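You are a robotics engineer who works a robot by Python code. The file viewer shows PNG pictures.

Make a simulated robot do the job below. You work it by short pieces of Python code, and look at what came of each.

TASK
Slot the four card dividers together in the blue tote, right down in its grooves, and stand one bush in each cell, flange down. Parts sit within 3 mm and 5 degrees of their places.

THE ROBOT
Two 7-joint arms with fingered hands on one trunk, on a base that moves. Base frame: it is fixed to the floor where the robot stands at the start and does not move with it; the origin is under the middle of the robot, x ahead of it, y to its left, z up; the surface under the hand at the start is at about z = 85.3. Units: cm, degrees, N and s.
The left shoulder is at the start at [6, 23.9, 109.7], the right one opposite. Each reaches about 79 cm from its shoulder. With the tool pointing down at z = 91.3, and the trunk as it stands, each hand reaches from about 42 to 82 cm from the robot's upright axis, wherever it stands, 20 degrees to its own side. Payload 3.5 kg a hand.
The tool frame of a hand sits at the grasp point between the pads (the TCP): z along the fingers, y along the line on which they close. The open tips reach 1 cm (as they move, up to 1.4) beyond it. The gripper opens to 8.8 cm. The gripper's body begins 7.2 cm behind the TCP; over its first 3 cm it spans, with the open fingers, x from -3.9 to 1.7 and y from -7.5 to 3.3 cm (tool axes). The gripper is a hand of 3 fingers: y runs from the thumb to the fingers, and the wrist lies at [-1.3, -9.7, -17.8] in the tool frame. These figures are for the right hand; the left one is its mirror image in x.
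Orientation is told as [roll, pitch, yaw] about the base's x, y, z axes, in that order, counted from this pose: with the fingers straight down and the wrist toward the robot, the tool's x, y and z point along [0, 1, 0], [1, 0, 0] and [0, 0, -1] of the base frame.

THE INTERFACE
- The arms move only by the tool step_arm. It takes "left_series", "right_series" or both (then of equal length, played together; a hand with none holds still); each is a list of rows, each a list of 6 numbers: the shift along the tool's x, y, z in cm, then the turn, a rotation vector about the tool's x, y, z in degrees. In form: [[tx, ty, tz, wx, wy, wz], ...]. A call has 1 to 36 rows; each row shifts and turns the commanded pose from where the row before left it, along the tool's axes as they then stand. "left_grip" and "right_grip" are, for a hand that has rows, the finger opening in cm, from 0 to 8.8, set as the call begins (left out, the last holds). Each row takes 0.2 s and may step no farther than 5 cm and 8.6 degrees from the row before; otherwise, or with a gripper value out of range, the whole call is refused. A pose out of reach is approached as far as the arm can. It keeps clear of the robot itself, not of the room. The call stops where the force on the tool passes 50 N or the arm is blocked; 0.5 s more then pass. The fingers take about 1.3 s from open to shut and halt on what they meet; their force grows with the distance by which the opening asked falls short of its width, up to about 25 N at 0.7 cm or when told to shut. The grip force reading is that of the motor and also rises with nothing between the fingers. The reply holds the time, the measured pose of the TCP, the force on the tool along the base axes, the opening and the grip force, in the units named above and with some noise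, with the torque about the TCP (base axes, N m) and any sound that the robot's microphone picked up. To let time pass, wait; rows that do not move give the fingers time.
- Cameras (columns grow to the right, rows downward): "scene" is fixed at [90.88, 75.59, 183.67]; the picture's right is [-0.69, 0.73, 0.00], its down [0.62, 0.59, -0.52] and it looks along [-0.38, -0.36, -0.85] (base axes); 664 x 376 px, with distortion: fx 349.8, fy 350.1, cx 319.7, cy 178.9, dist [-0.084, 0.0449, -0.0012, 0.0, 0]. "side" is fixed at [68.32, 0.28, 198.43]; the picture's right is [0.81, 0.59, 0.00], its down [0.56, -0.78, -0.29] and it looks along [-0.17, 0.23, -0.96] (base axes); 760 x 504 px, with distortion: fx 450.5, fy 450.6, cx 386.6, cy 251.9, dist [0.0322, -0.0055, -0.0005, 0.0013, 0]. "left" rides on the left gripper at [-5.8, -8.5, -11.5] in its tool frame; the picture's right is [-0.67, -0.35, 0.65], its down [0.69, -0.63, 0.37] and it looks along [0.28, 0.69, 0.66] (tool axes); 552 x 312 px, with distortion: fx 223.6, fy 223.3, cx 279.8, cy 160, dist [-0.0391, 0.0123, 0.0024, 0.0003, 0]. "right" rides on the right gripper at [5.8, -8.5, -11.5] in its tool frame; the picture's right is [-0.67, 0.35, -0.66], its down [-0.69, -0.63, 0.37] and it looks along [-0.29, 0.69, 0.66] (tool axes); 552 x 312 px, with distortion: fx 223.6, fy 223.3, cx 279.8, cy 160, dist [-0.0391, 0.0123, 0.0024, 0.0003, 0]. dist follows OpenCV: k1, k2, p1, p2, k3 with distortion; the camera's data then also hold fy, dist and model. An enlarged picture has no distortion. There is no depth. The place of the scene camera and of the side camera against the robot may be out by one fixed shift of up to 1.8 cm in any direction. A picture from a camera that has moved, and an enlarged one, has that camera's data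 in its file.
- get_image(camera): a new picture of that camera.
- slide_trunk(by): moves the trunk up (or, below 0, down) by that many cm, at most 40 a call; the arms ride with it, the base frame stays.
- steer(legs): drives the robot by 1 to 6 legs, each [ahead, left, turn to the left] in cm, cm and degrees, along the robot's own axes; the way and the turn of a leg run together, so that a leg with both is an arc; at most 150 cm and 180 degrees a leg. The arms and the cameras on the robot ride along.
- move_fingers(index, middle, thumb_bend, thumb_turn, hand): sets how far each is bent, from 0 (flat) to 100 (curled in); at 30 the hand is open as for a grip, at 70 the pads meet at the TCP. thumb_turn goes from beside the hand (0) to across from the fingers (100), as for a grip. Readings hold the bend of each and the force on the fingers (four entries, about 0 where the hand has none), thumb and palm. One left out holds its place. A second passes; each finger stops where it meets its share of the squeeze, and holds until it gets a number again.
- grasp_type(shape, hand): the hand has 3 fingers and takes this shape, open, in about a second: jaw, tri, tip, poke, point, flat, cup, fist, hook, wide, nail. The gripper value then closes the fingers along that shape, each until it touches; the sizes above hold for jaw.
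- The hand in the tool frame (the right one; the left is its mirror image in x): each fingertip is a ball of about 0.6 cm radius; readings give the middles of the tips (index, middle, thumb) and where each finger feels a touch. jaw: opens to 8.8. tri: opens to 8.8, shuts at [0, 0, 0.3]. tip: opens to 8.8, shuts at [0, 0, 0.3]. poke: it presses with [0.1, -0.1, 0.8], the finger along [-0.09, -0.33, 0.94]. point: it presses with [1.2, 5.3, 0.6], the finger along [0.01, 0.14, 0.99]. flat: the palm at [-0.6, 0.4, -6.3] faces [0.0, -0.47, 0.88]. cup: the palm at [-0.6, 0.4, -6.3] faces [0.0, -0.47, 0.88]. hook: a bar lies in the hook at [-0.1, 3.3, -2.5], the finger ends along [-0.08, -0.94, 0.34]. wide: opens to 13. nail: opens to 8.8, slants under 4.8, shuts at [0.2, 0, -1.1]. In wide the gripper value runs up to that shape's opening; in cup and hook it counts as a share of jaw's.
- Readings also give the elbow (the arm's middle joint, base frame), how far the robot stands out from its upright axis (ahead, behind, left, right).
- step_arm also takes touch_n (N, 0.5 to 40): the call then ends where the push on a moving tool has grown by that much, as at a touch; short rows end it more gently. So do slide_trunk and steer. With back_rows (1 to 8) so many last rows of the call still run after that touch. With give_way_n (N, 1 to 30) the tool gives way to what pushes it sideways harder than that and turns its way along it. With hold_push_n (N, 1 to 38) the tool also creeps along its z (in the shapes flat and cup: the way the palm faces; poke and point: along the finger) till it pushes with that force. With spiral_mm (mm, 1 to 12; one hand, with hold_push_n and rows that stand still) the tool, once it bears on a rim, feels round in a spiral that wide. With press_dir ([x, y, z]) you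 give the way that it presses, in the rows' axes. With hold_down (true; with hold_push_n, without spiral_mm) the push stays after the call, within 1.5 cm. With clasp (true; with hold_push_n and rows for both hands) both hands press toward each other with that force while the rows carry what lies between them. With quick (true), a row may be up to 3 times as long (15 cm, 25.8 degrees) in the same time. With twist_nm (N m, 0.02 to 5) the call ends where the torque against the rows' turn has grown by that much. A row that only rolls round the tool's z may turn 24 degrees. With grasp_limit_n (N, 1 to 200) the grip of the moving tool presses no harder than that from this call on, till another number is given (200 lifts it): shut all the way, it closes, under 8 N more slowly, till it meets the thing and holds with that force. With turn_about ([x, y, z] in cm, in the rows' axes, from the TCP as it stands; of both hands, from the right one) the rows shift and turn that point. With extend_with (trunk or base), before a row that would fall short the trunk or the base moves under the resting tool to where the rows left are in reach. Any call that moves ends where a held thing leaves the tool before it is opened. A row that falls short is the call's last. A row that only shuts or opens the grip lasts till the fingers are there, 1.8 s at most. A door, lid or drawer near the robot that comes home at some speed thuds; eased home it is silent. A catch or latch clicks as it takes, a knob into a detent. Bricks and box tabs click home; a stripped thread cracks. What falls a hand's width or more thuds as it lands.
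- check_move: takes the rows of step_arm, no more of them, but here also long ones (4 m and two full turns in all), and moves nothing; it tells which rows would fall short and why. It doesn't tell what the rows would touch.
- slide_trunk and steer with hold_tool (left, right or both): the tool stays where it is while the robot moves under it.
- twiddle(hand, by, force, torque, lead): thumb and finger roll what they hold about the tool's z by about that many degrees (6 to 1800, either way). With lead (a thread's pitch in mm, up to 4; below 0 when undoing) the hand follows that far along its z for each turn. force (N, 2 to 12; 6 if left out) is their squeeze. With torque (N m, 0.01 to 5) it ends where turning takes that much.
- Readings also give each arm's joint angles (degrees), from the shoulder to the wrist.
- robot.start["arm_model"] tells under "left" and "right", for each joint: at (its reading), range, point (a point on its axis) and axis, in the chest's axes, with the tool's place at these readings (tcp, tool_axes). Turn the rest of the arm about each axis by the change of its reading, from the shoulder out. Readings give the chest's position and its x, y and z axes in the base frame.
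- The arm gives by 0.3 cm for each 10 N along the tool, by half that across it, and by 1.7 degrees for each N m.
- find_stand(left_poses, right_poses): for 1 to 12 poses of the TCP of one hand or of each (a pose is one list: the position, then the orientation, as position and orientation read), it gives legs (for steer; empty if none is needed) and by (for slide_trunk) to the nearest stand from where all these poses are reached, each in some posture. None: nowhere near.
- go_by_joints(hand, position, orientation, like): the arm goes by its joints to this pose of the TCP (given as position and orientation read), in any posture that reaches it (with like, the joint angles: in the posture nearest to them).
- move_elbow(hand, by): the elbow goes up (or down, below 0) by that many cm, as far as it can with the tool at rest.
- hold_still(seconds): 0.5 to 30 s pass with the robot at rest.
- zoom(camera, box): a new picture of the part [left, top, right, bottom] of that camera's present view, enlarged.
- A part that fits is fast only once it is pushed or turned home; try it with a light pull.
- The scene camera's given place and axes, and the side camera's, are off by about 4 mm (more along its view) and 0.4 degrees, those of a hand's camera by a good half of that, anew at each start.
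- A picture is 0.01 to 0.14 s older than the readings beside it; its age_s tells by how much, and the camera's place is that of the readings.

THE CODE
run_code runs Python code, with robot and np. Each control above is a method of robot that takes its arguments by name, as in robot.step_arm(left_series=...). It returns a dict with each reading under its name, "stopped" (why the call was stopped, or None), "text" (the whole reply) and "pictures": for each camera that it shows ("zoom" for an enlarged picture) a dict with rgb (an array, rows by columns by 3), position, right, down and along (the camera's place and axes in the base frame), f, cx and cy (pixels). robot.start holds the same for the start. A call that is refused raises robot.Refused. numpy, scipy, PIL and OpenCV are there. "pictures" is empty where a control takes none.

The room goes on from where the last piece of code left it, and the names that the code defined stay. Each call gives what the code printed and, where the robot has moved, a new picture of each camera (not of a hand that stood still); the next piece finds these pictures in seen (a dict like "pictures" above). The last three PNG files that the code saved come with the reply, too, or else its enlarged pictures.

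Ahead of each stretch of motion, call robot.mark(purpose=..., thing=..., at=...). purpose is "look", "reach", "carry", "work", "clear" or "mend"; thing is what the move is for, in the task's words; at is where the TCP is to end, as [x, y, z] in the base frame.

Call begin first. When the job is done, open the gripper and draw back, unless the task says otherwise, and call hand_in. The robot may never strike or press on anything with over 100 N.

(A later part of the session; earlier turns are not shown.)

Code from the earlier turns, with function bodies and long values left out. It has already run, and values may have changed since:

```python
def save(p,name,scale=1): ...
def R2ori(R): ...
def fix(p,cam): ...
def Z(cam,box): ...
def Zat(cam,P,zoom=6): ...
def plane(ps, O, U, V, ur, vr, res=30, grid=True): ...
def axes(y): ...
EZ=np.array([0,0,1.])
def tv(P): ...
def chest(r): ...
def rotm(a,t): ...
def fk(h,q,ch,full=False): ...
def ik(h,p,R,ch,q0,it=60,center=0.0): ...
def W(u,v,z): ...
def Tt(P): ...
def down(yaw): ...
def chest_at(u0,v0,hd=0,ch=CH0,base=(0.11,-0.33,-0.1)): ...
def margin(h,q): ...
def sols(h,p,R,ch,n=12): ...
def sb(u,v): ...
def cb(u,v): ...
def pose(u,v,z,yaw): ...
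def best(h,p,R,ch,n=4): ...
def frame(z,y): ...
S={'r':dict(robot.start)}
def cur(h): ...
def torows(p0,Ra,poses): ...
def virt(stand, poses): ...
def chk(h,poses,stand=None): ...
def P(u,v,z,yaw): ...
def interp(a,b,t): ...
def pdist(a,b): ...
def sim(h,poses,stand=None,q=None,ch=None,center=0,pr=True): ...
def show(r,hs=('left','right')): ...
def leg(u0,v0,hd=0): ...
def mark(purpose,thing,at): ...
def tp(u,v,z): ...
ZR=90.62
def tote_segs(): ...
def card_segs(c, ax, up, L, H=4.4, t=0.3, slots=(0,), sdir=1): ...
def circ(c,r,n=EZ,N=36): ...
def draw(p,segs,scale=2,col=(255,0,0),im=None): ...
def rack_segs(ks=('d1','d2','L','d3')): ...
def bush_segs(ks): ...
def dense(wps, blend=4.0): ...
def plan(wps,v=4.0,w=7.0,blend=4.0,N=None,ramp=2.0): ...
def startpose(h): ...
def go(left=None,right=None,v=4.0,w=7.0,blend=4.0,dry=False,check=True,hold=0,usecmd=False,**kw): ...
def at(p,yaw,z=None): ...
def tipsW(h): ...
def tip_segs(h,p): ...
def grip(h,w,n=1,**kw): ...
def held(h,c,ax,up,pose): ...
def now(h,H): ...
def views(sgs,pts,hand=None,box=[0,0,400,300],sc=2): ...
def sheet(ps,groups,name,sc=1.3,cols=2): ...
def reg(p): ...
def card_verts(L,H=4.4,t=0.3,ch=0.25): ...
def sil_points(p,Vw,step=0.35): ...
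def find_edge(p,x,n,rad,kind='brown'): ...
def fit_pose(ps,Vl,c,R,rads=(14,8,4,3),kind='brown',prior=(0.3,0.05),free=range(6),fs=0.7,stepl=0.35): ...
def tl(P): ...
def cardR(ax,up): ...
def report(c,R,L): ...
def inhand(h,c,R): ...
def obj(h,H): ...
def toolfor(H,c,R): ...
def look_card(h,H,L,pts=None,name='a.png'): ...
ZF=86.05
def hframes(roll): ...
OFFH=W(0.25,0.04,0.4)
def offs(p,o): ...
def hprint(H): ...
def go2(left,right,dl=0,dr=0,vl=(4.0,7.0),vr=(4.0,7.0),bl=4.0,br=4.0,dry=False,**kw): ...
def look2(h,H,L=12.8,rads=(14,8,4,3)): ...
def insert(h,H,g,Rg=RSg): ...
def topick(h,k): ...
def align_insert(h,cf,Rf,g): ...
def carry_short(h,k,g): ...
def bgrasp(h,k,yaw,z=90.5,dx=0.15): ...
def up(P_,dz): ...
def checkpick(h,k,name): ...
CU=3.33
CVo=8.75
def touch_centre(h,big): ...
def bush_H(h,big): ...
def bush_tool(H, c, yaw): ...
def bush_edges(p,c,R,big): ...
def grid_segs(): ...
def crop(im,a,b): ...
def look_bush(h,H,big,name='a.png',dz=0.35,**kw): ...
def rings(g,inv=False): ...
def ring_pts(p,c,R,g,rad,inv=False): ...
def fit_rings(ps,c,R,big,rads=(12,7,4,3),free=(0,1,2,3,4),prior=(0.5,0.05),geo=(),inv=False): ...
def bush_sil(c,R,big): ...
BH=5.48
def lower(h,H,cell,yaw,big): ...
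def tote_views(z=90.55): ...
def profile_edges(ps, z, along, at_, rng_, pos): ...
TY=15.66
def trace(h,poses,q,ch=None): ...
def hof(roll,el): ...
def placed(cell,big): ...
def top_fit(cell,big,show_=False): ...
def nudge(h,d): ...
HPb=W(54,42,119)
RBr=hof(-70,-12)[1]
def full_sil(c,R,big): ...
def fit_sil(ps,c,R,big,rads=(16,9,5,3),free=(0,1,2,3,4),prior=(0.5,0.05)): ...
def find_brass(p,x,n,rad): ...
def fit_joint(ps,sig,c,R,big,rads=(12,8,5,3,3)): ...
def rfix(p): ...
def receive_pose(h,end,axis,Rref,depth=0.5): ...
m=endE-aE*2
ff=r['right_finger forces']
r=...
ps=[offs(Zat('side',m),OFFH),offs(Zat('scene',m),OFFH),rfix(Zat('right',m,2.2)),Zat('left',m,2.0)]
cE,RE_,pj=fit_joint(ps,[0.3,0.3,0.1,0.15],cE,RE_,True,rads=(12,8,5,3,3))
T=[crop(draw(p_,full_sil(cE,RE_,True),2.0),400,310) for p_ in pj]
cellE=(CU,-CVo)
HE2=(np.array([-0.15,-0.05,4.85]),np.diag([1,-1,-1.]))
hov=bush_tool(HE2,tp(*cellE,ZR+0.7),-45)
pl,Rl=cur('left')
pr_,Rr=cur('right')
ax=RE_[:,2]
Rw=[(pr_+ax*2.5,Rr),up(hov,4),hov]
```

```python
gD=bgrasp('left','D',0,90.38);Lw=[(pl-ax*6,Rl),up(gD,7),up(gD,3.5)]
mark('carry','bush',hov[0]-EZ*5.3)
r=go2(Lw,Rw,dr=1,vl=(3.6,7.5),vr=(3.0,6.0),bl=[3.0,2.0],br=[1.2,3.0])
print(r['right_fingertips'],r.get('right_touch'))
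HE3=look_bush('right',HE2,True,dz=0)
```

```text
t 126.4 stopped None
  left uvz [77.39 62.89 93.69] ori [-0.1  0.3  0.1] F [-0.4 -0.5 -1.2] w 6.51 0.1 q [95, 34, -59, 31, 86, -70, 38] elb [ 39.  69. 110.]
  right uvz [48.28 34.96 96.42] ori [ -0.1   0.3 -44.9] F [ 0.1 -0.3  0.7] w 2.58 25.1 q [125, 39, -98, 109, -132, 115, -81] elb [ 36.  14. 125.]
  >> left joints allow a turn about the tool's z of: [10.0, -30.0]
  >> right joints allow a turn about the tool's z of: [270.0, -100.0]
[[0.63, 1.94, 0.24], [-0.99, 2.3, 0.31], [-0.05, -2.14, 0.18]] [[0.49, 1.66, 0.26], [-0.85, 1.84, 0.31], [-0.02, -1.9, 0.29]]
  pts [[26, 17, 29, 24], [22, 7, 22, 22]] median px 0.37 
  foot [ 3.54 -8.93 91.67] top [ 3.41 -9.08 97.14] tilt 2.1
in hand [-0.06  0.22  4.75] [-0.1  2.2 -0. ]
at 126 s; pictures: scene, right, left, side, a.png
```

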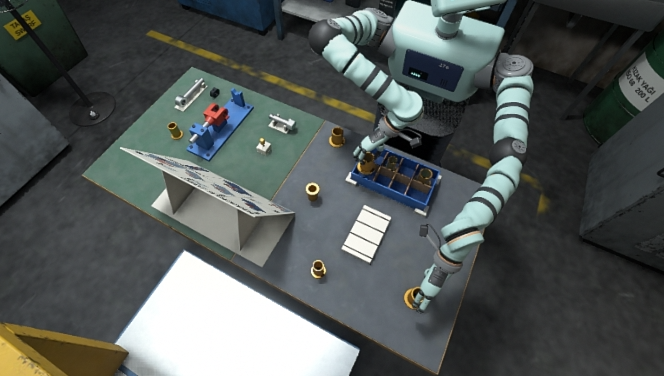

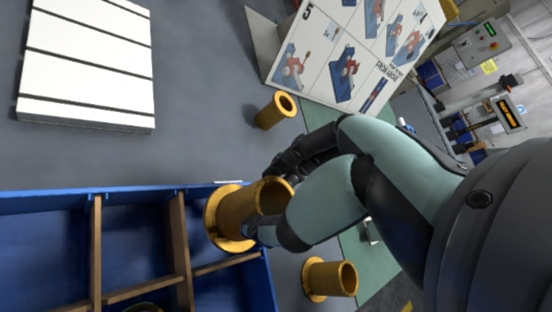

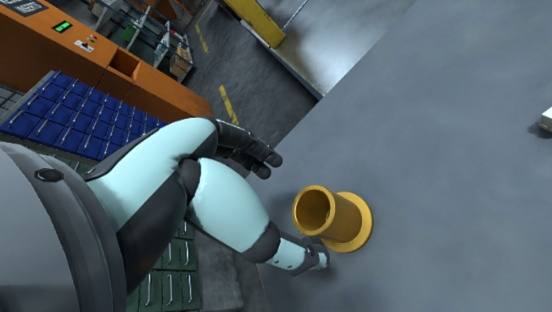

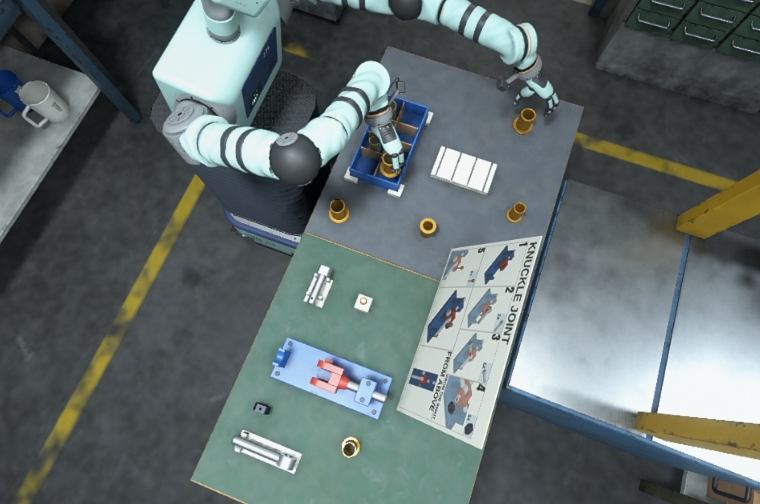

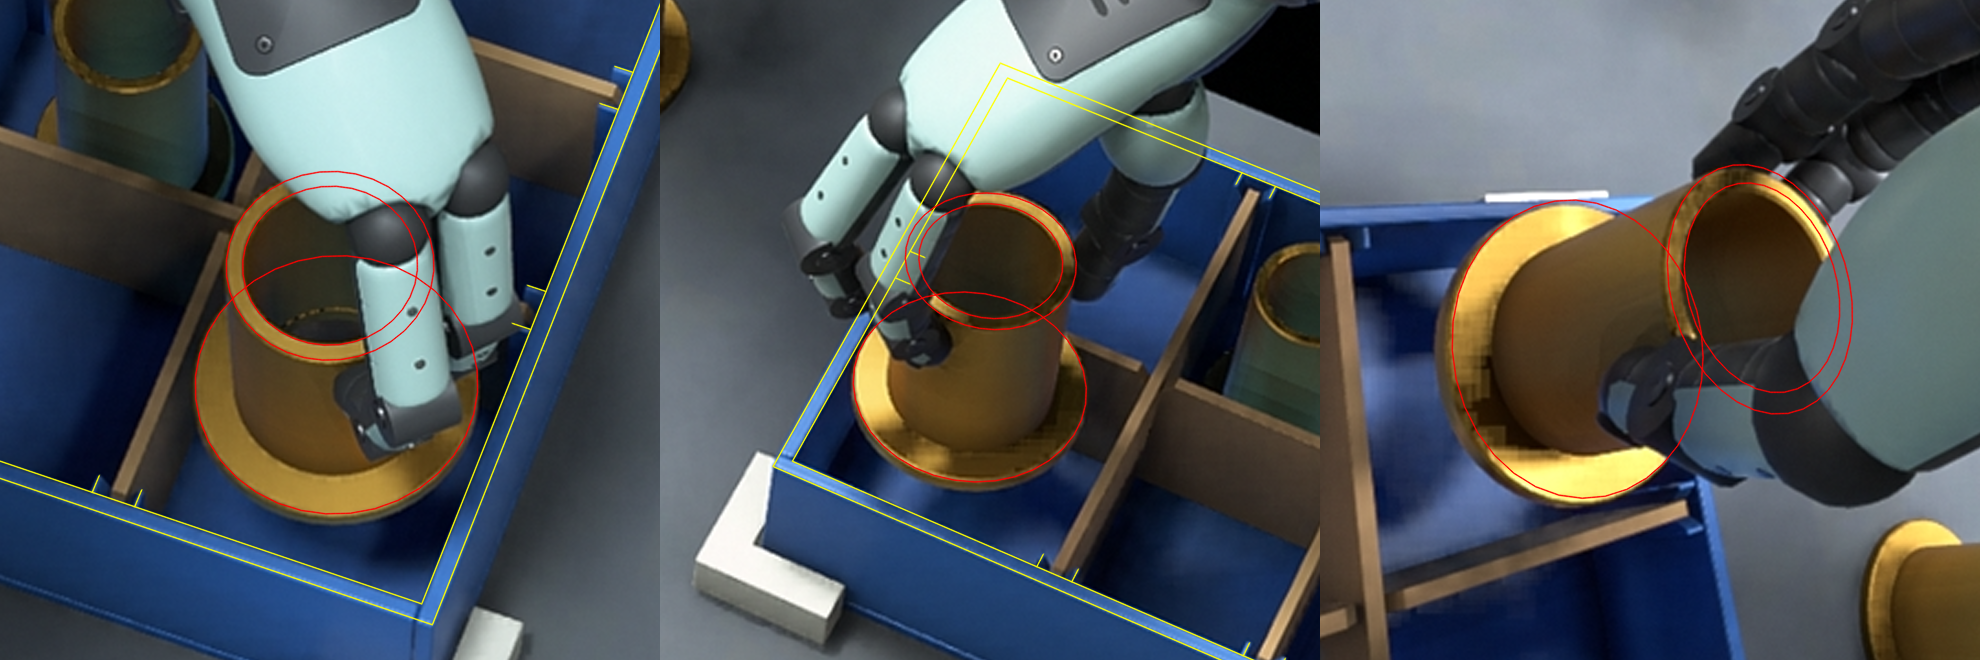

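```python
_=lower('right',HE3,cellE,-45,True)
d=top_fit(cellE,True)
```

```text
t 130.1 stopped stopped in row 14 (right hand): the force on the tool changed by as much as was asked; the commanded pose now lies on the row's line, as far along as the tool got
  right uvz [48.18 35.42 90.66] ori [ -2.3   0.3 -44.4] F [ 0.2 -0.1  2.6] w 2.58 25.2 q [119, 34, -101, 107, -136, 113, -77] elb [ 38.  16. 121.]
  >> right joints allow a turn about the tool's z of: [270.0, -100.0]
  foot by hand [ 3.33 -8.6  85.91] [[0.56, 1.68, 0.37], [-0.88, 1.89, 0.32], [0.01, -1.85, 0.29]]
  pts [[0, 1, 17, 4], [1, 0, 15, 14]] median px 0.32 
  foot [ 3.44 -8.35 86.14] top [ 3.23 -8.75 91.6 ] tilt 4.7
in hand [0.19 0.13 4.52] [ 1.   6.8 -0. ]
  pts [[0, 1, 17, 6], [0, 0, 14, 14]] median px 0.47 
  top ring off [-0.14  0.01]
at 130 s; pictures: scene, right, side, a.png
```

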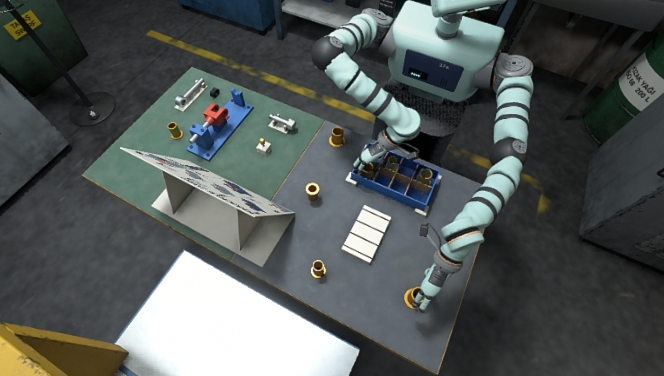

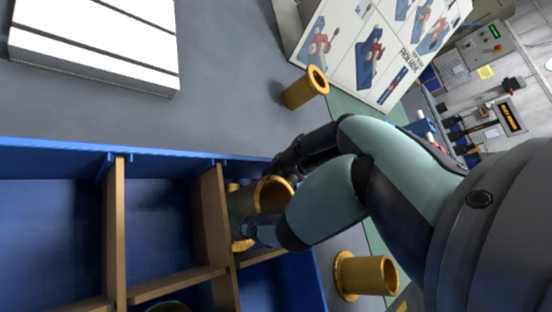

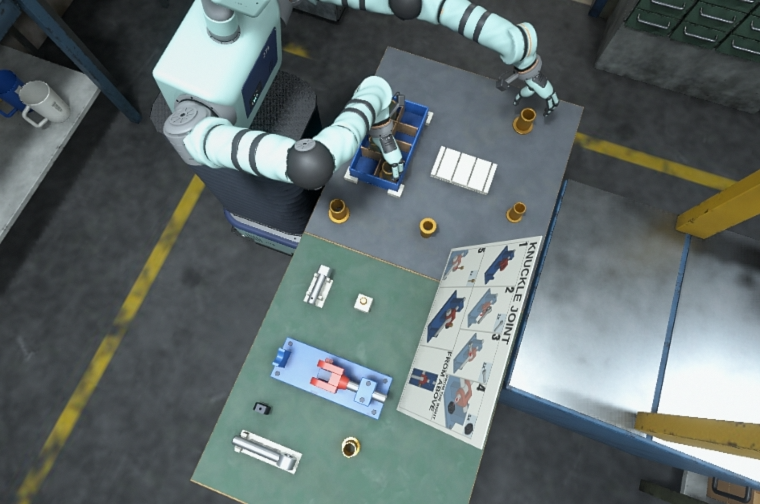

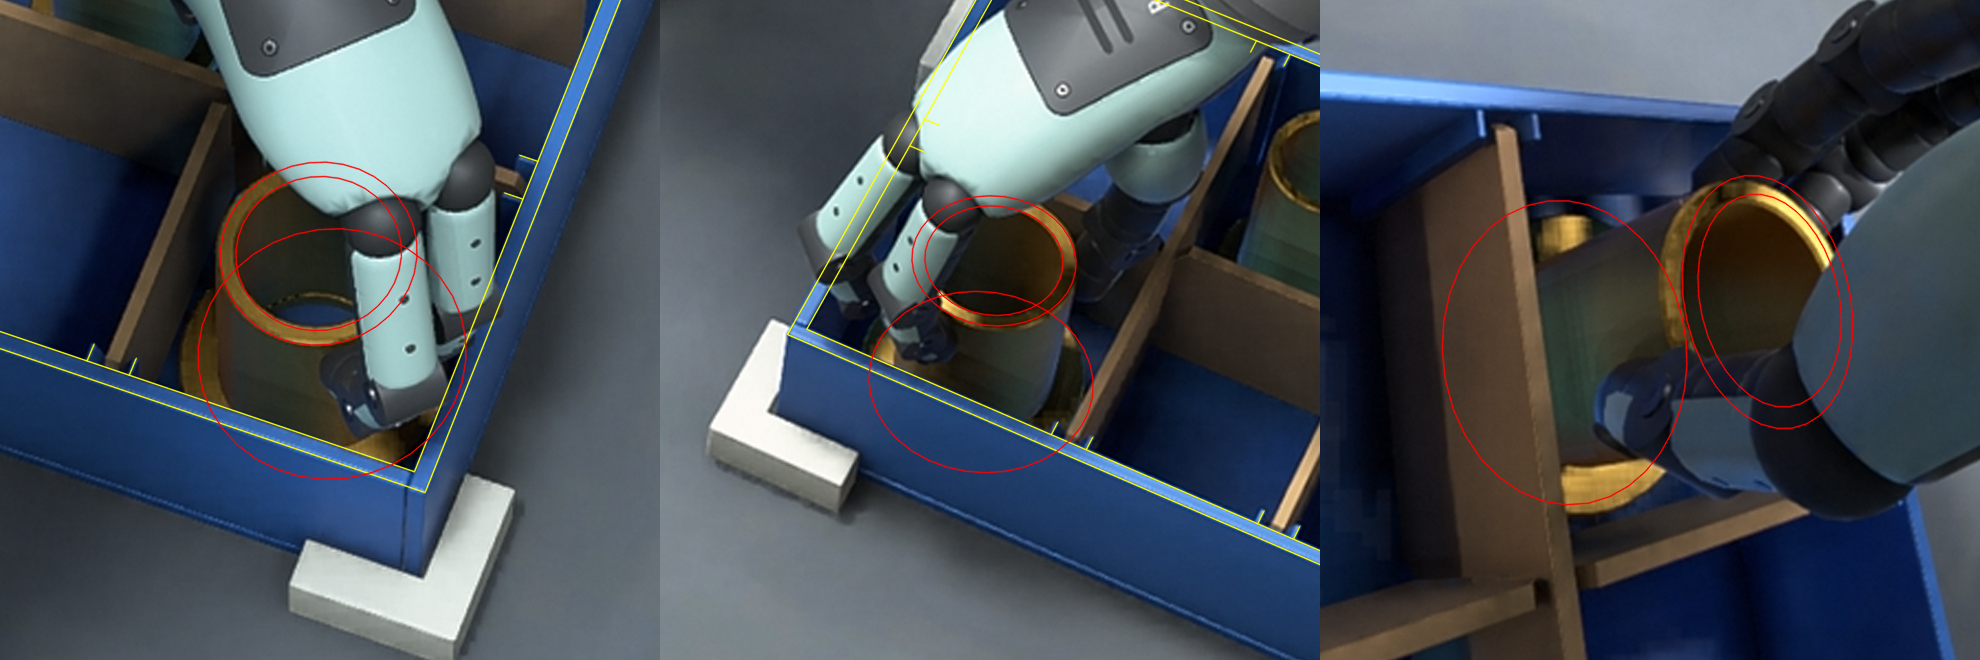

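```python
mark('clear','bush',cur('right')[0]+EZ*5)
grip('right',4.3)
pr_,Rr=cur('right');gA=bgrasp('right','A',-58,90.38)
Rw=[(pr_+EZ*5.5,Rr),up(gA,5.5),up(gA,3.3)]
print(trace('right',Rw+[gA,up(gA,7),at(tp(-CU,-CVo,97),TY-55),at(tp(-CU,-CVo,90.7),TY-55)],S['r']['right_joint angles']))
mark('reach','bush',gD[0])
r=go2([gD],Rw,vl=(0.9,5),vr=(2.8,7),br=[2.5,1.5],left_grip=5.6)
print('err',Tt(gD[0]-cur('left')[0]).round(2))
checkpick('left','D','a.png');placed(cellE,True)
```

```text
t 131.4 stopped None
  right uvz [48.16 35.44 90.63] ori [ -2.4   0.2 -44.4] F [-0.9 -0.6 -0.9] w 4.31 0.2 q [119, 34, -101, 107, -136, 113, -77] elb [ 38.  16. 121.]
  >> right joints allow a turn about the tool's z of: [270.0, -100.0]
   tips [[0.55, 2.71, 0.42], [-0.96, 2.78, 0.39], [0.0, -2.88, 0.34]] ff [0.5, 0.1, 0.0, 0.0, 0.1, 0.0]
([array([ 125.02441545,   36.8846413 ,  -98.5793682 ,  106.29851481, -131.53038467,  115.88295336,  -83.45848262]), array([ 124.92162164,   65.16510032, -102.17573588,  139.84433331, -135.19819994,  121.37887983,  -68.13183577]), array([ 121.69957639,   63.44100069, -103.54161862,  140.09325553, -138.11182906,  120.10915874,  -64.87321105]), array([ 116.99283657,   60.65440984, -105.87061548,  139.74610695, -142.68430995,  118.39163066,  -60.43784644]), array([ 127.31171145,   66.24029995, -101.54004982,  139.45277749, -133.19242027,  122.13351134,  -70.38113824]), array([ 127.08069025,   37.14658124,  -94.883175  ,  117.1585192 , -128.12417785,  124.45670138,  -67.67695944]), array([ 119.5661841 ,   32.97987102,  -98.2922526 ,  117.28126883, -133.82727076,  121.04243362,  -60.57771418])], 121, np.float64(0.0), 4, 8)
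t 134.7 stopped None
  left uvz [77.35 62.82 90.54] ori [ 0.1 -0.1  0.1] F [ 1.   0.2 -0.8] w 5.63 0.1 q [92, 33, -60, 30, 84, -65, 36] elb [ 39.  69. 109.]
  right uvz [39.08 20.27 93.65] ori [  0.4   0.  -57.6] F [-0.2  0.6 -0.3] w 4.3 0.1 q [122, 64, -104, 141, -138, 119, -64] elb [ 32.   2. 124.]
  >> left joints allow a turn about the tool's z of: [10.0, -30.0]
  >> right joints allow a turn about the tool's z of: [250.0, -10.0]
err [ 0.12  0.15 -0.16]
  pts [[19, 6, 60, 49], [5, 0, 60, 60]] median px 0.31 
  placed [ 3.17 -8.72 86.04] off [-0.16  0.03]
at 135 s; pictures: scene, right, left, side, a.png
```

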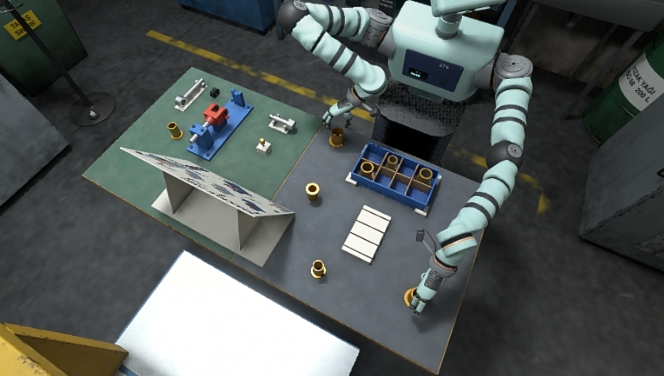

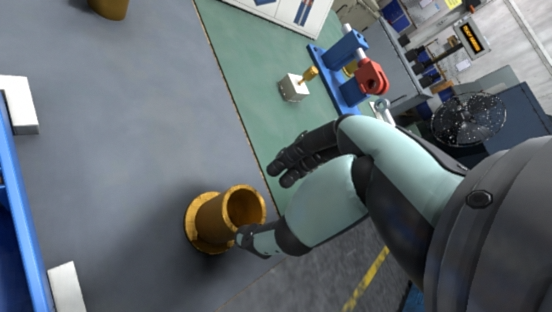

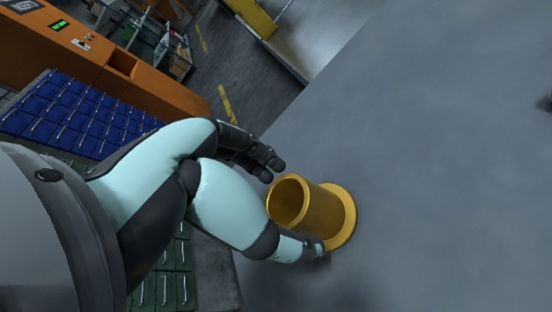

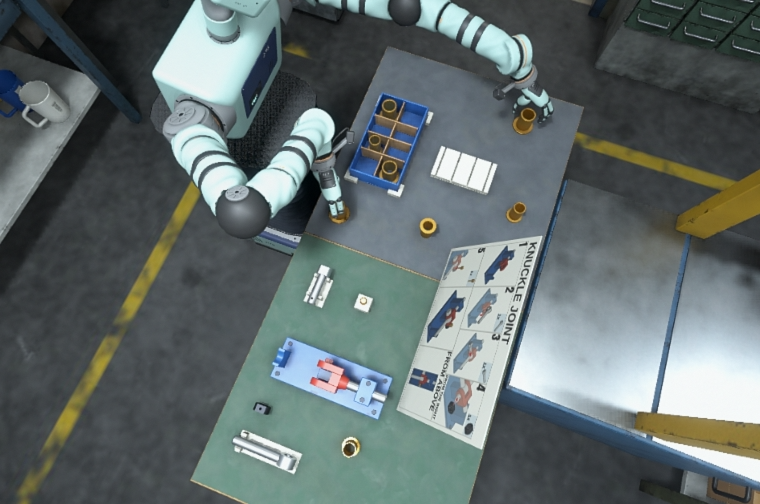

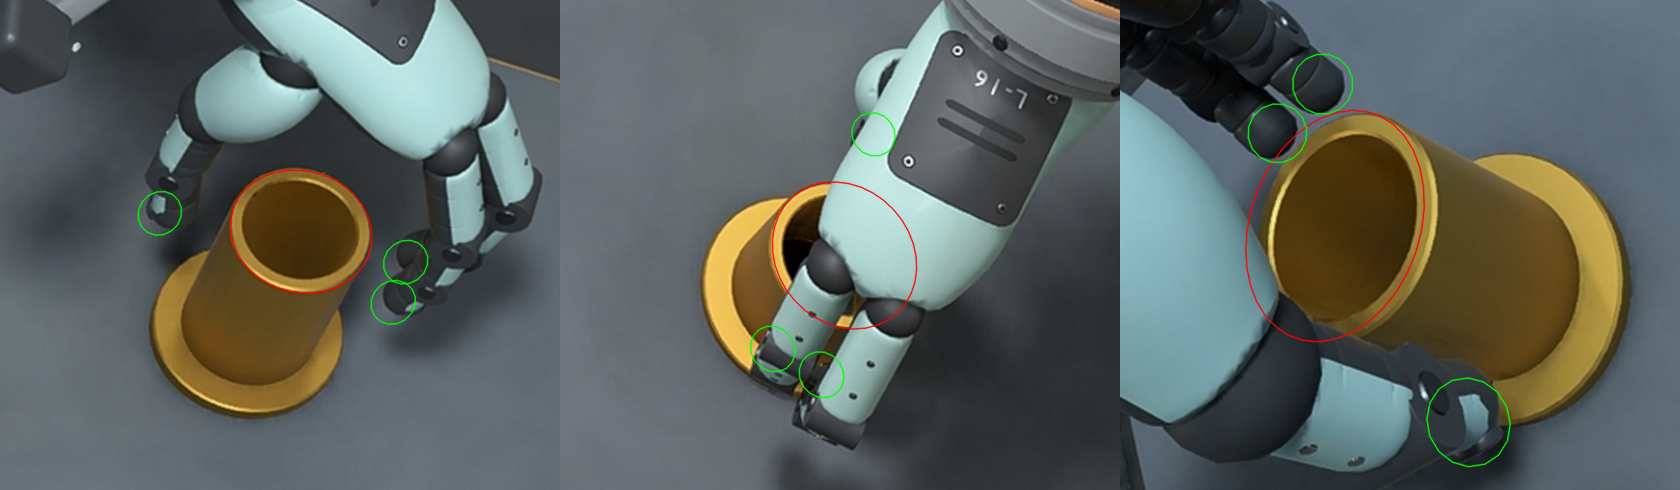

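```python
mark('reach','bush',gA[0])
r=go2([up(gD,-0.03)],[up(gA,-0.03)],dr=1,vl=(0.9,5),vr=(0.9,5),right_grip=5.6)
print('err',Tt(gD[0]-cur('left')[0]).round(2),Tt(gA[0]-cur('right')[0]).round(2))
checkpick('right','A','a.png')
if abs(gA[0][2]-cur('right')[0][2])<0.25:
    r=robot.step_arm(left_series=[[0.]*6],right_series=[[0.]*6],left_grip=0,right_grip=0);show(r)
    for h in('left','right'): print(r[h+'_finger forces'],r.get(h+'_touch'),touch_centre(h,True).round(2))
```

```text
t 136.9 stopped None
  left uvz [77.62 63.12 90.34] ori [0.  0.  0.7] F [-0.4 -0.5 -0.1] w 5.63 0.1 q [92, 32, -59, 29, 84, -65, 36] elb [ 39.  69. 108.]
  right uvz [39.01 20.24 90.12] ori [ -0.3   0.1 -57.7] F [ 0.2  0.4 -0.8] w 5.63 0.1 q [117, 61, -107, 140, -142, 118, -60] elb [ 34.   3. 122.]
  >> left joints allow a turn about the tool's z of: [10.0, -20.0]
  >> right joints allow a turn about the tool's z of: [260.0, -10.0]
err [-0.15 -0.14  0.04] [0.07 0.07 0.26]
at 137 s; pictures: scene, right, side, a.png
```

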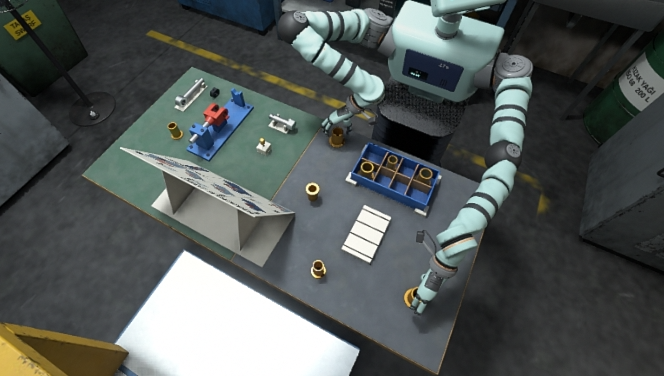

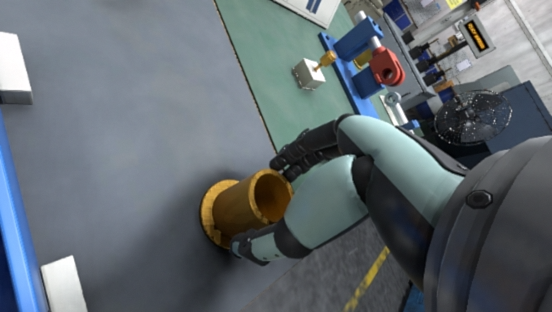

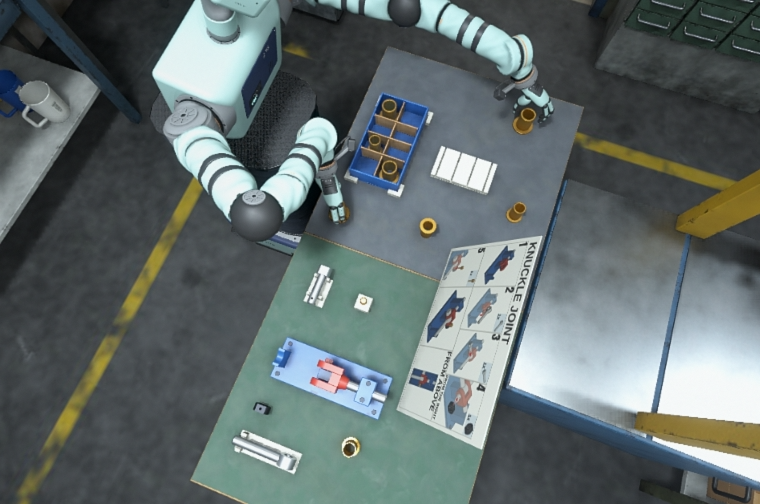

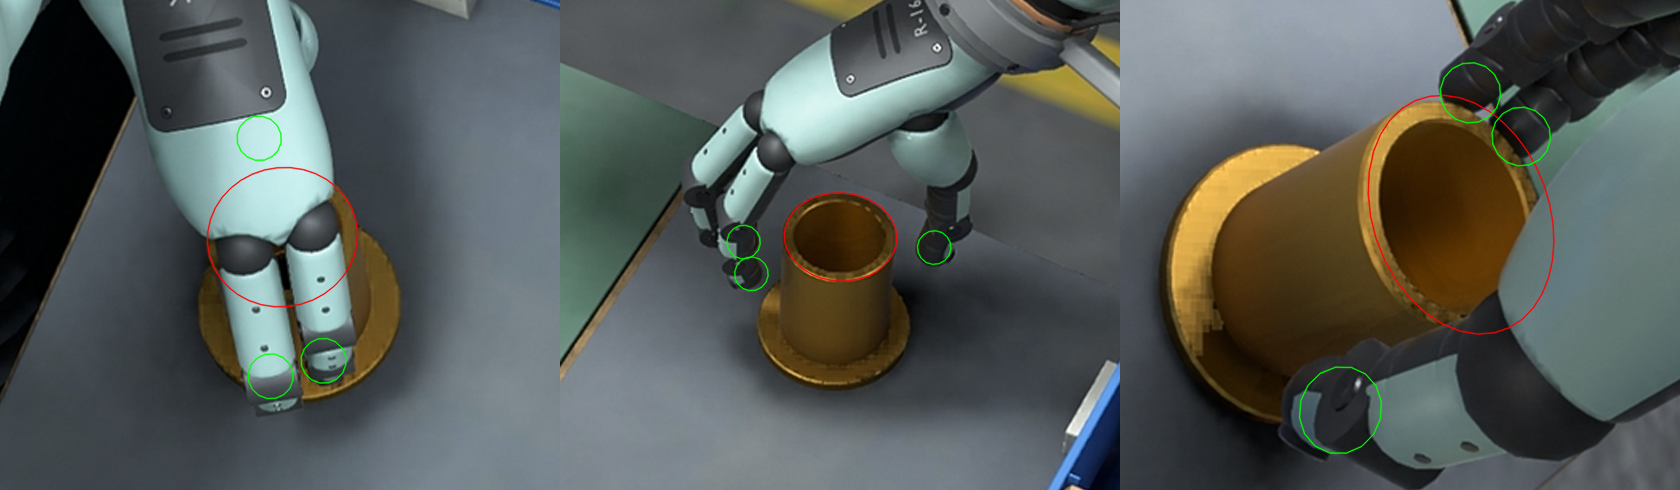

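```python
r=robot.step_arm(left_series=[[0.]*6],right_series=[[0.]*6],left_grip=0,right_grip=0);show(r)
for h in('left','right'): print(r[h+'_finger forces'],r.get(h+'_touch'),touch_centre(h,True).round(2))
assert all(len(r[h+'_touch'])==3 and min(r[h+'_finger forces'][:2])>2 for h in('left','right'))
def bush_H(h,big):
    p,R=cur(h);c=touch_centre(h,big)*0.6+np.array([-0.05 if h=='right' else 0.1,0.05]);return (np.array([c[0],c[1],p[2]-85.3-0.32]),np.diag([1,-1,-1.]))
HA=bush_H('right',True);HD=bush_H('left',True)
cellA=(-CU,-CVo);cellD=(CU,CVo)
p,R=cur('right');hov=bush_tool(HA,tp(*cellA,ZR+0.7),-48)
Rw=[(p+EZ*8,R),up(hov,2.0),hov];print(trace('right',Rw+[up(hov,-5.3)],S['r']['right_joint angles']))
mark('carry','bush',hov[0]-EZ*5.3)
r=go(right=Rw,blend=[2.0,1.3],v=2.8)
HA2=look_bush('right',HA,True,dz=0)
```

```text
t 138.4 stopped None
  left uvz [77.62 63.12 90.31] ori [0.  0.  0.7] F [-1.4 -0.   0.1] w 3.25 17.2 q [92, 32, -60, 29, 84, -65, 36] elb [ 39.  68. 109.]
  right uvz [39.02 20.26 90.1 ] ori [ -0.3   0.1 -57.7] F [-1.3  0.7 -0.3] w 3.23 17.3 q [117, 61, -107, 140, -142, 118, -60] elb [ 34.   3. 122.]
  >> left joints allow a turn about the tool's z of: [10.0, -20.0]
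  >> right joints allow a turn about the tool's z of: [260.0, -10.0]
[9.5, 3.9, 0.1, 0.0, 13.9, 0.0] [[-0.46, 1.78, 0.22], [0.8, 1.58, 0.36], [-0.14, -2.02, 0.24]] [-0.24 -0.12]
[9.0, 5.0, 0.1, 0.0, 13.9, 0.0] [[0.41, 1.86, 0.31], [-0.84, 1.68, 0.25], [0.04, -2.07, 0.3]] [ 0.07 -0.09]
([array([ 128.88240416,   66.62674277, -102.01396306,  139.10131515, -131.74946678,  121.82562993,  -71.34122723]), array([ 128.61371507,   39.0014064 ,  -95.11394194,  119.7345687 , -128.46004726,  120.92618756,  -71.19897036]), array([ 126.25260762,   37.68027632,  -96.15301989,  120.14857011, -130.3498753 ,  119.90144848,  -68.66975896]), array([ 120.11077584,   33.92948823,  -99.50623842,  119.96978093, -135.60637064,  117.27101155,  -62.74992673])], 121, np.float64(0.0), 4, 7)
t 141.1 stopped None
  right uvz [41.51 34.99 95.63] ori [  0.   -0.4 -48.3] F [ 0.  -0.6 -3.8] w 2.6 24.3 q [127, 38, -96, 121, -130, 121, -68] elb [ 36.  15. 125.]
  >> right joints allow a turn about the tool's z of: [260.0, -110.0]
  pts [[13, 5, 0, 0], [18, 0, 11, 13]] median px 0.27 
  foot [-3.01 -8.67 91.2 ] top [-3.13 -8.71 96.68] tilt 1.3
in hand [0.23 0.16 4.43] [-0.1  1.2  0. ]
at 141 s; pictures: scene, right, left, side, a.png
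```

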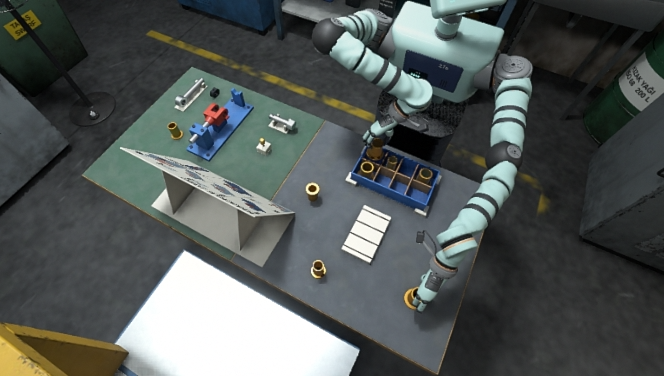

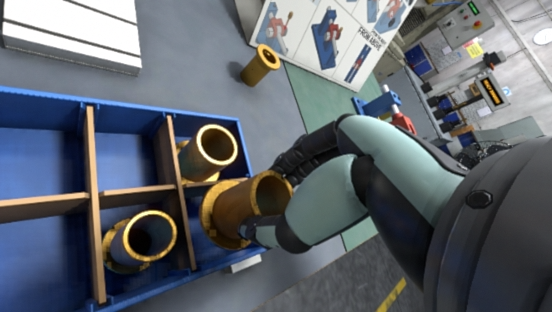

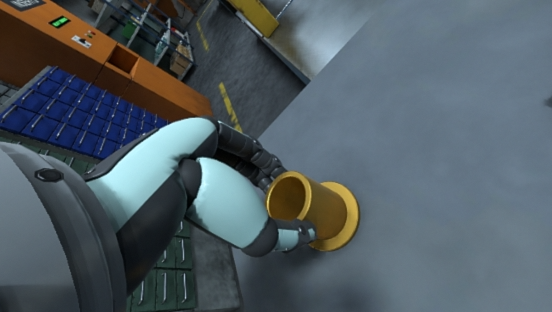

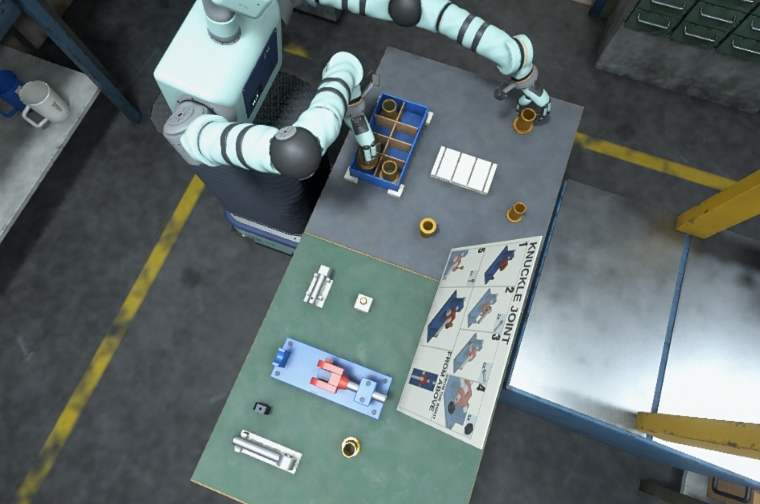

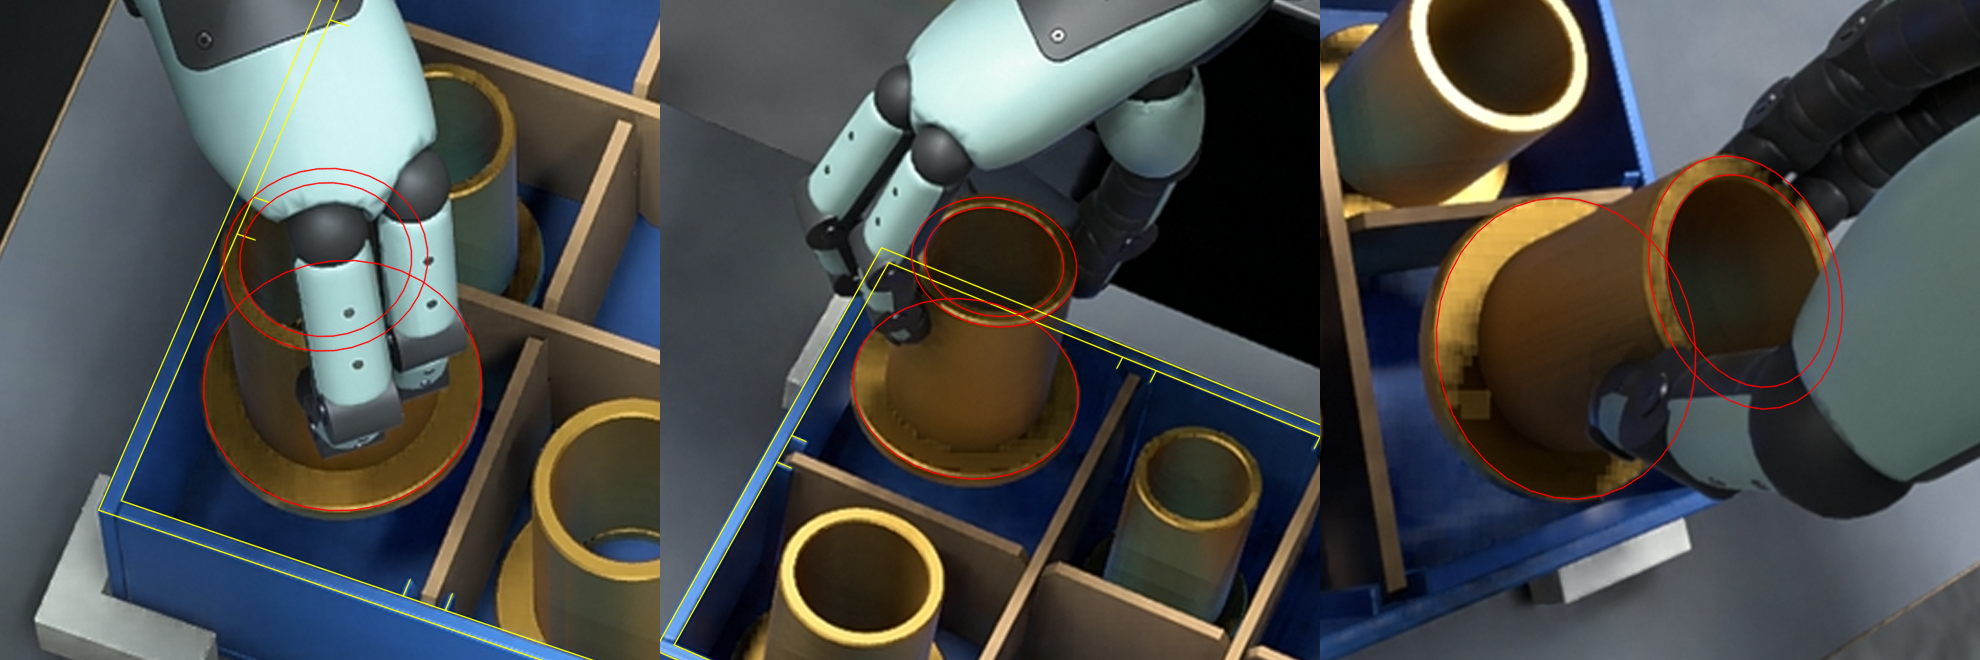

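```python
def lower(h,H,cell,yaw,big,bias=(0,0)):
    cl=(cell[0]+bias[0],cell[1]+bias[1])
    a=bush_tool(H,tp(*cl,ZR+0.15),yaw);b=bush_tool(H,tp(*cl,ZF-0.55),yaw)
    mark('carry','bush',b[0]+EZ*0.5)
    r=go(**{h:[a,b]},v=0.55,w=1.5,blend=0.2,touch_n=4.5 if big else 3.5)
    c,R=obj(h,H);print('  foot by hand',tl(c).round(2),'off',(tl(c)[:2]-cell).round(2),r.get(h+'_touch'))
    d=top_fit(cell,big)
    ps=[reg(Zat(cam,tp(*cell,90))) for cam in('side','scene')]
    T=[crop(draw(p_,bush_sil(tp(*cell,ZF),np.eye(3),big),2.2),330,330) for p_ in ps]+[crop(draw(Zat(h,tp(*cell,89),2.0),[],2.2),330,330)]
    save(np.hstack(T),'a.png');return d
d=lower('right',HA2,cellA,-48,True,(0.07,0))
```

```text
t 144.6 stopped stopped in row 13 (right hand): the force on the tool changed by as much as was asked; the commanded pose now lies on the row's line, as far along as the tool got
  right uvz [41.51 35.05 90.44] ori [ -0.9   0.5 -47.3] F [ 0.5  0.6 -1.6] w 2.53 24.9 q [121, 34, -99, 120, -134, 117, -64] elb [ 38.  16. 122.]
  >> right joints allow a turn about the tool's z of: [260.0, -110.0]
  foot by hand [-3.11 -8.61 86.  ] off [0.22 0.14] [[0.39, 1.79, 0.26], [-1.06, 1.83, 0.36], [-0.07, -2.07, 0.34]]
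  pts [[4, 6, 0, 0]] median px 0.29 
  top ring off [-0.73 -0.21]
at 145 s; pictures: scene, right, side, a.png
```

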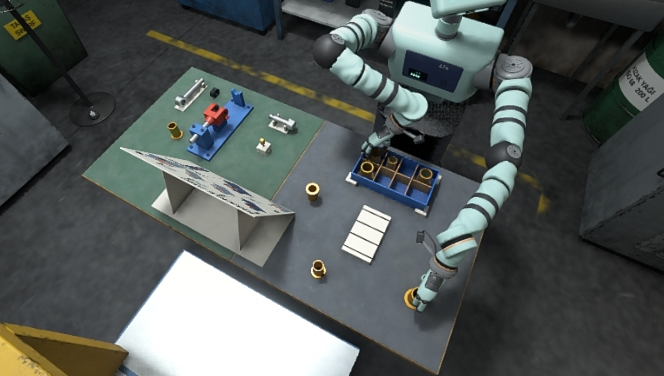

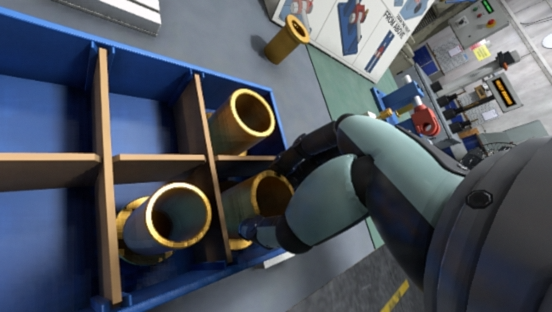

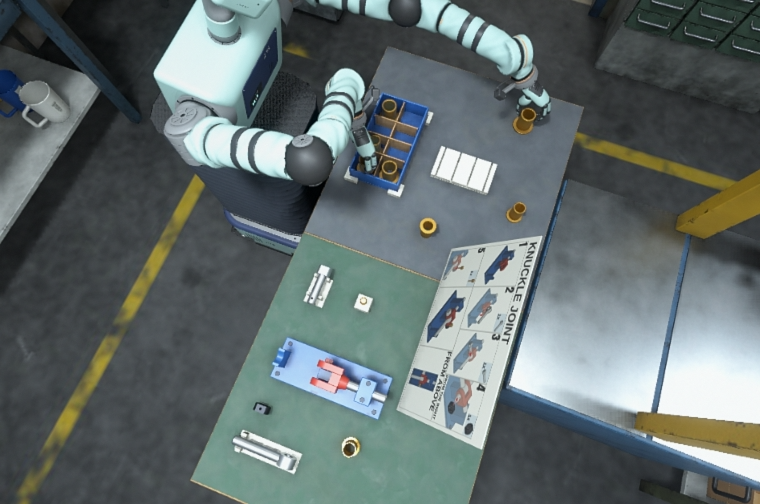

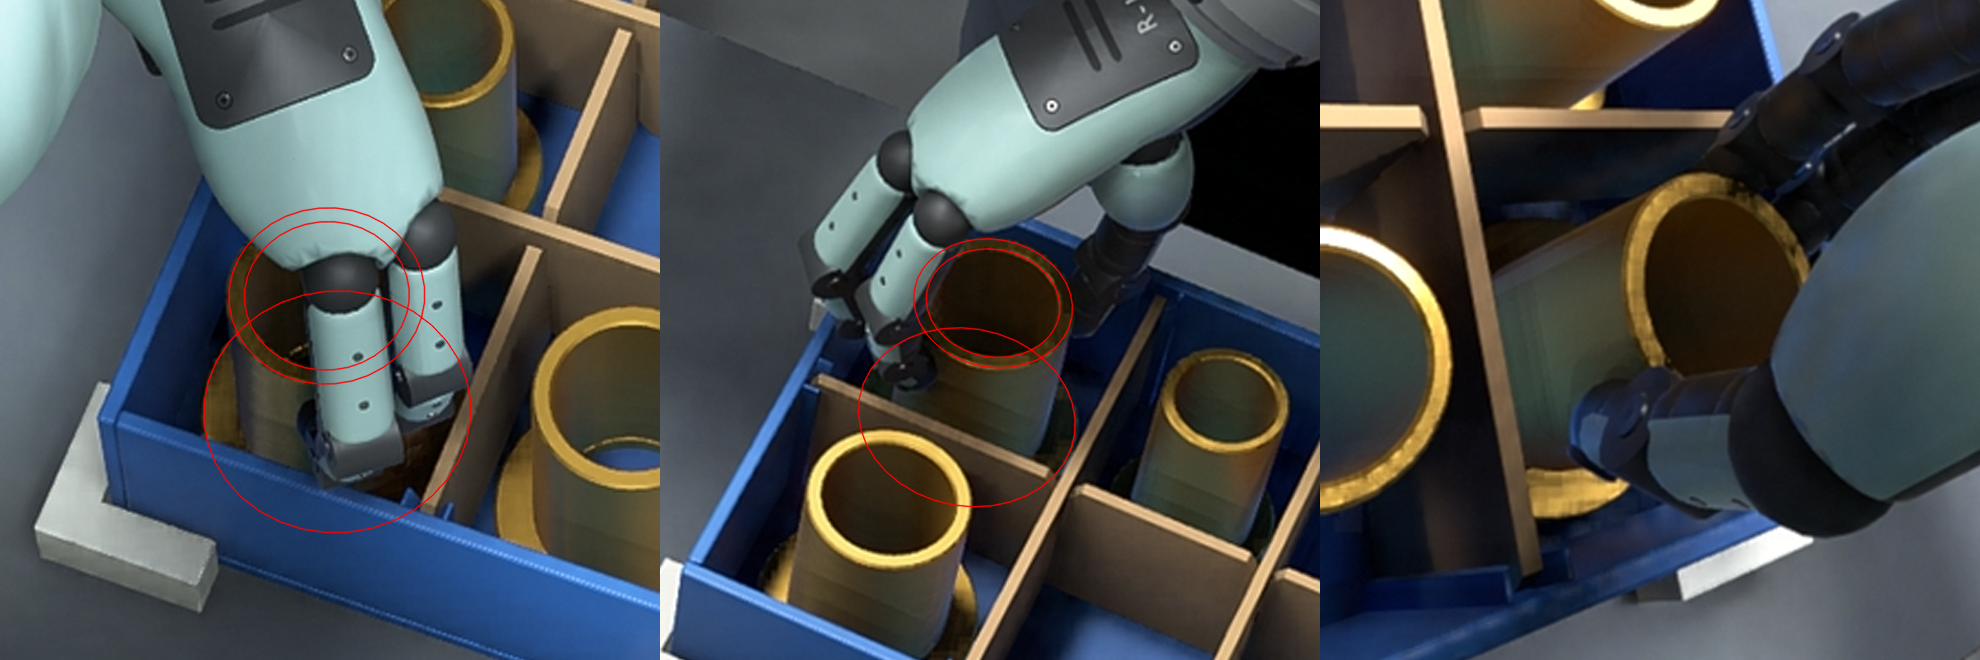

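```python
mark('clear','bush',cur('right')[0]+EZ*5)
grip('right',4.15)
pl,Rl=cur('left');pr_,Rr=cur('right');gB=bgrasp('right','B',-40,90.1)
hov=bush_tool(HD,tp(*cellD,ZR+0.7),-45)
Rw=[(pr_+EZ*6,Rr),up(gB,6),up(gB,3.6)];Lw=[(pl+EZ*8.5,Rl),up(hov,2.3),hov]
print(trace('right',Rw+[gB,up(gB,7),(HPb-RBr[:,2]*1,RBr)],S['r']['right_joint angles']))
mark('carry','bush',hov[0]-EZ*5.3)
r=go2(Lw,Rw,vl=(3.2,7),vr=(3.2,7),bl=[2.5,1.6],br=[2.5,1.5])
HD2=look_bush('left',HD,True,dz=0);placed(cellA,True)
```

```text
t 146.1 stopped None
  right uvz [41.32 35.02 90.48] ori [ -1.    0.3 -47.3] F [0.  1.6 0.8] w 4.32 0.1 q [121, 34, -99, 121, -134, 117, -63] elb [ 38.  16. 122.]
  >> right joints allow a turn about the tool's z of: [260.0, -110.0]
   tips [[0.49, 2.7, 0.41], [-0.86, 2.8, 0.32], [0.05, -2.82, 0.34]] ff [0.0, 2.3, 0.0, 0.0, 0.1, 0.0]
([array([ 127.81423412,   38.19116449,  -95.95334119,  119.92321779, -128.36927998,  119.86444877,  -70.35513785]), array([ 117.89474725,   50.34848503, -103.56292891,   88.43680778, -132.50540681,   94.24272957, -103.59916946]), array([ 115.37129157,   49.53593345, -103.86577758,   88.71439897, -134.07333756,   92.62558501, -100.91956436]), array([ 111.55202838,   48.01783839, -104.39068229,   88.44030321, -136.46520725,   90.22919286,  -97.17152163]), array([ 118.99188919,   50.62388719, -103.53142929,   88.20434251, -131.79186904,   94.86067663, -104.72516569]), array([ 90.95217583,  60.4608444 , -48.47900995, 100.0591898 , -76.66538155,  53.47378435, -55.74748759])], 113, np.float64(0.0), 23, 7)
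t 150.1 stopped None
  left uvz [48.09 52.37 95.74] ori [ -0.2  -0.1 -44.8] F [-0.  -0.1 -2.3] w 2.74 24.5 q [78, 68, -52, 123, 98, -77, 51] elb [ 30.  86. 110.]
  right uvz [62.67 23.21 93.51] ori [ -0.3   0.2 -40.1] F [-0.7 -0.5  0.4] w 4.22 0.1 q [115, 50, -104, 89, -134, 93, -101] elb [ 37.   8. 120.]
  >> left joints allow a turn about the tool's z of: [90.0, -130.0]
  >> right joints allow a turn about the tool's z of: [80.0, -70.0]
  pts [[36, 19, 33, 33], [22, 8, 19, 15]] median px 0.51 
  foot [ 3.35  8.76 91.11] top [ 3.29  8.65 96.59] tilt 1.3
in hand [ 0.08 -0.07  4.63] [ 0.5  1.4 -0. ]
  pts [[0, 0, 26, 26], [4, 1, 60, 60]] median px 0.26 
  placed [-3.39 -8.73 86.03] off [-0.06  0.02]
at 150 s; pictures: scene, right, left, side, a.png
```

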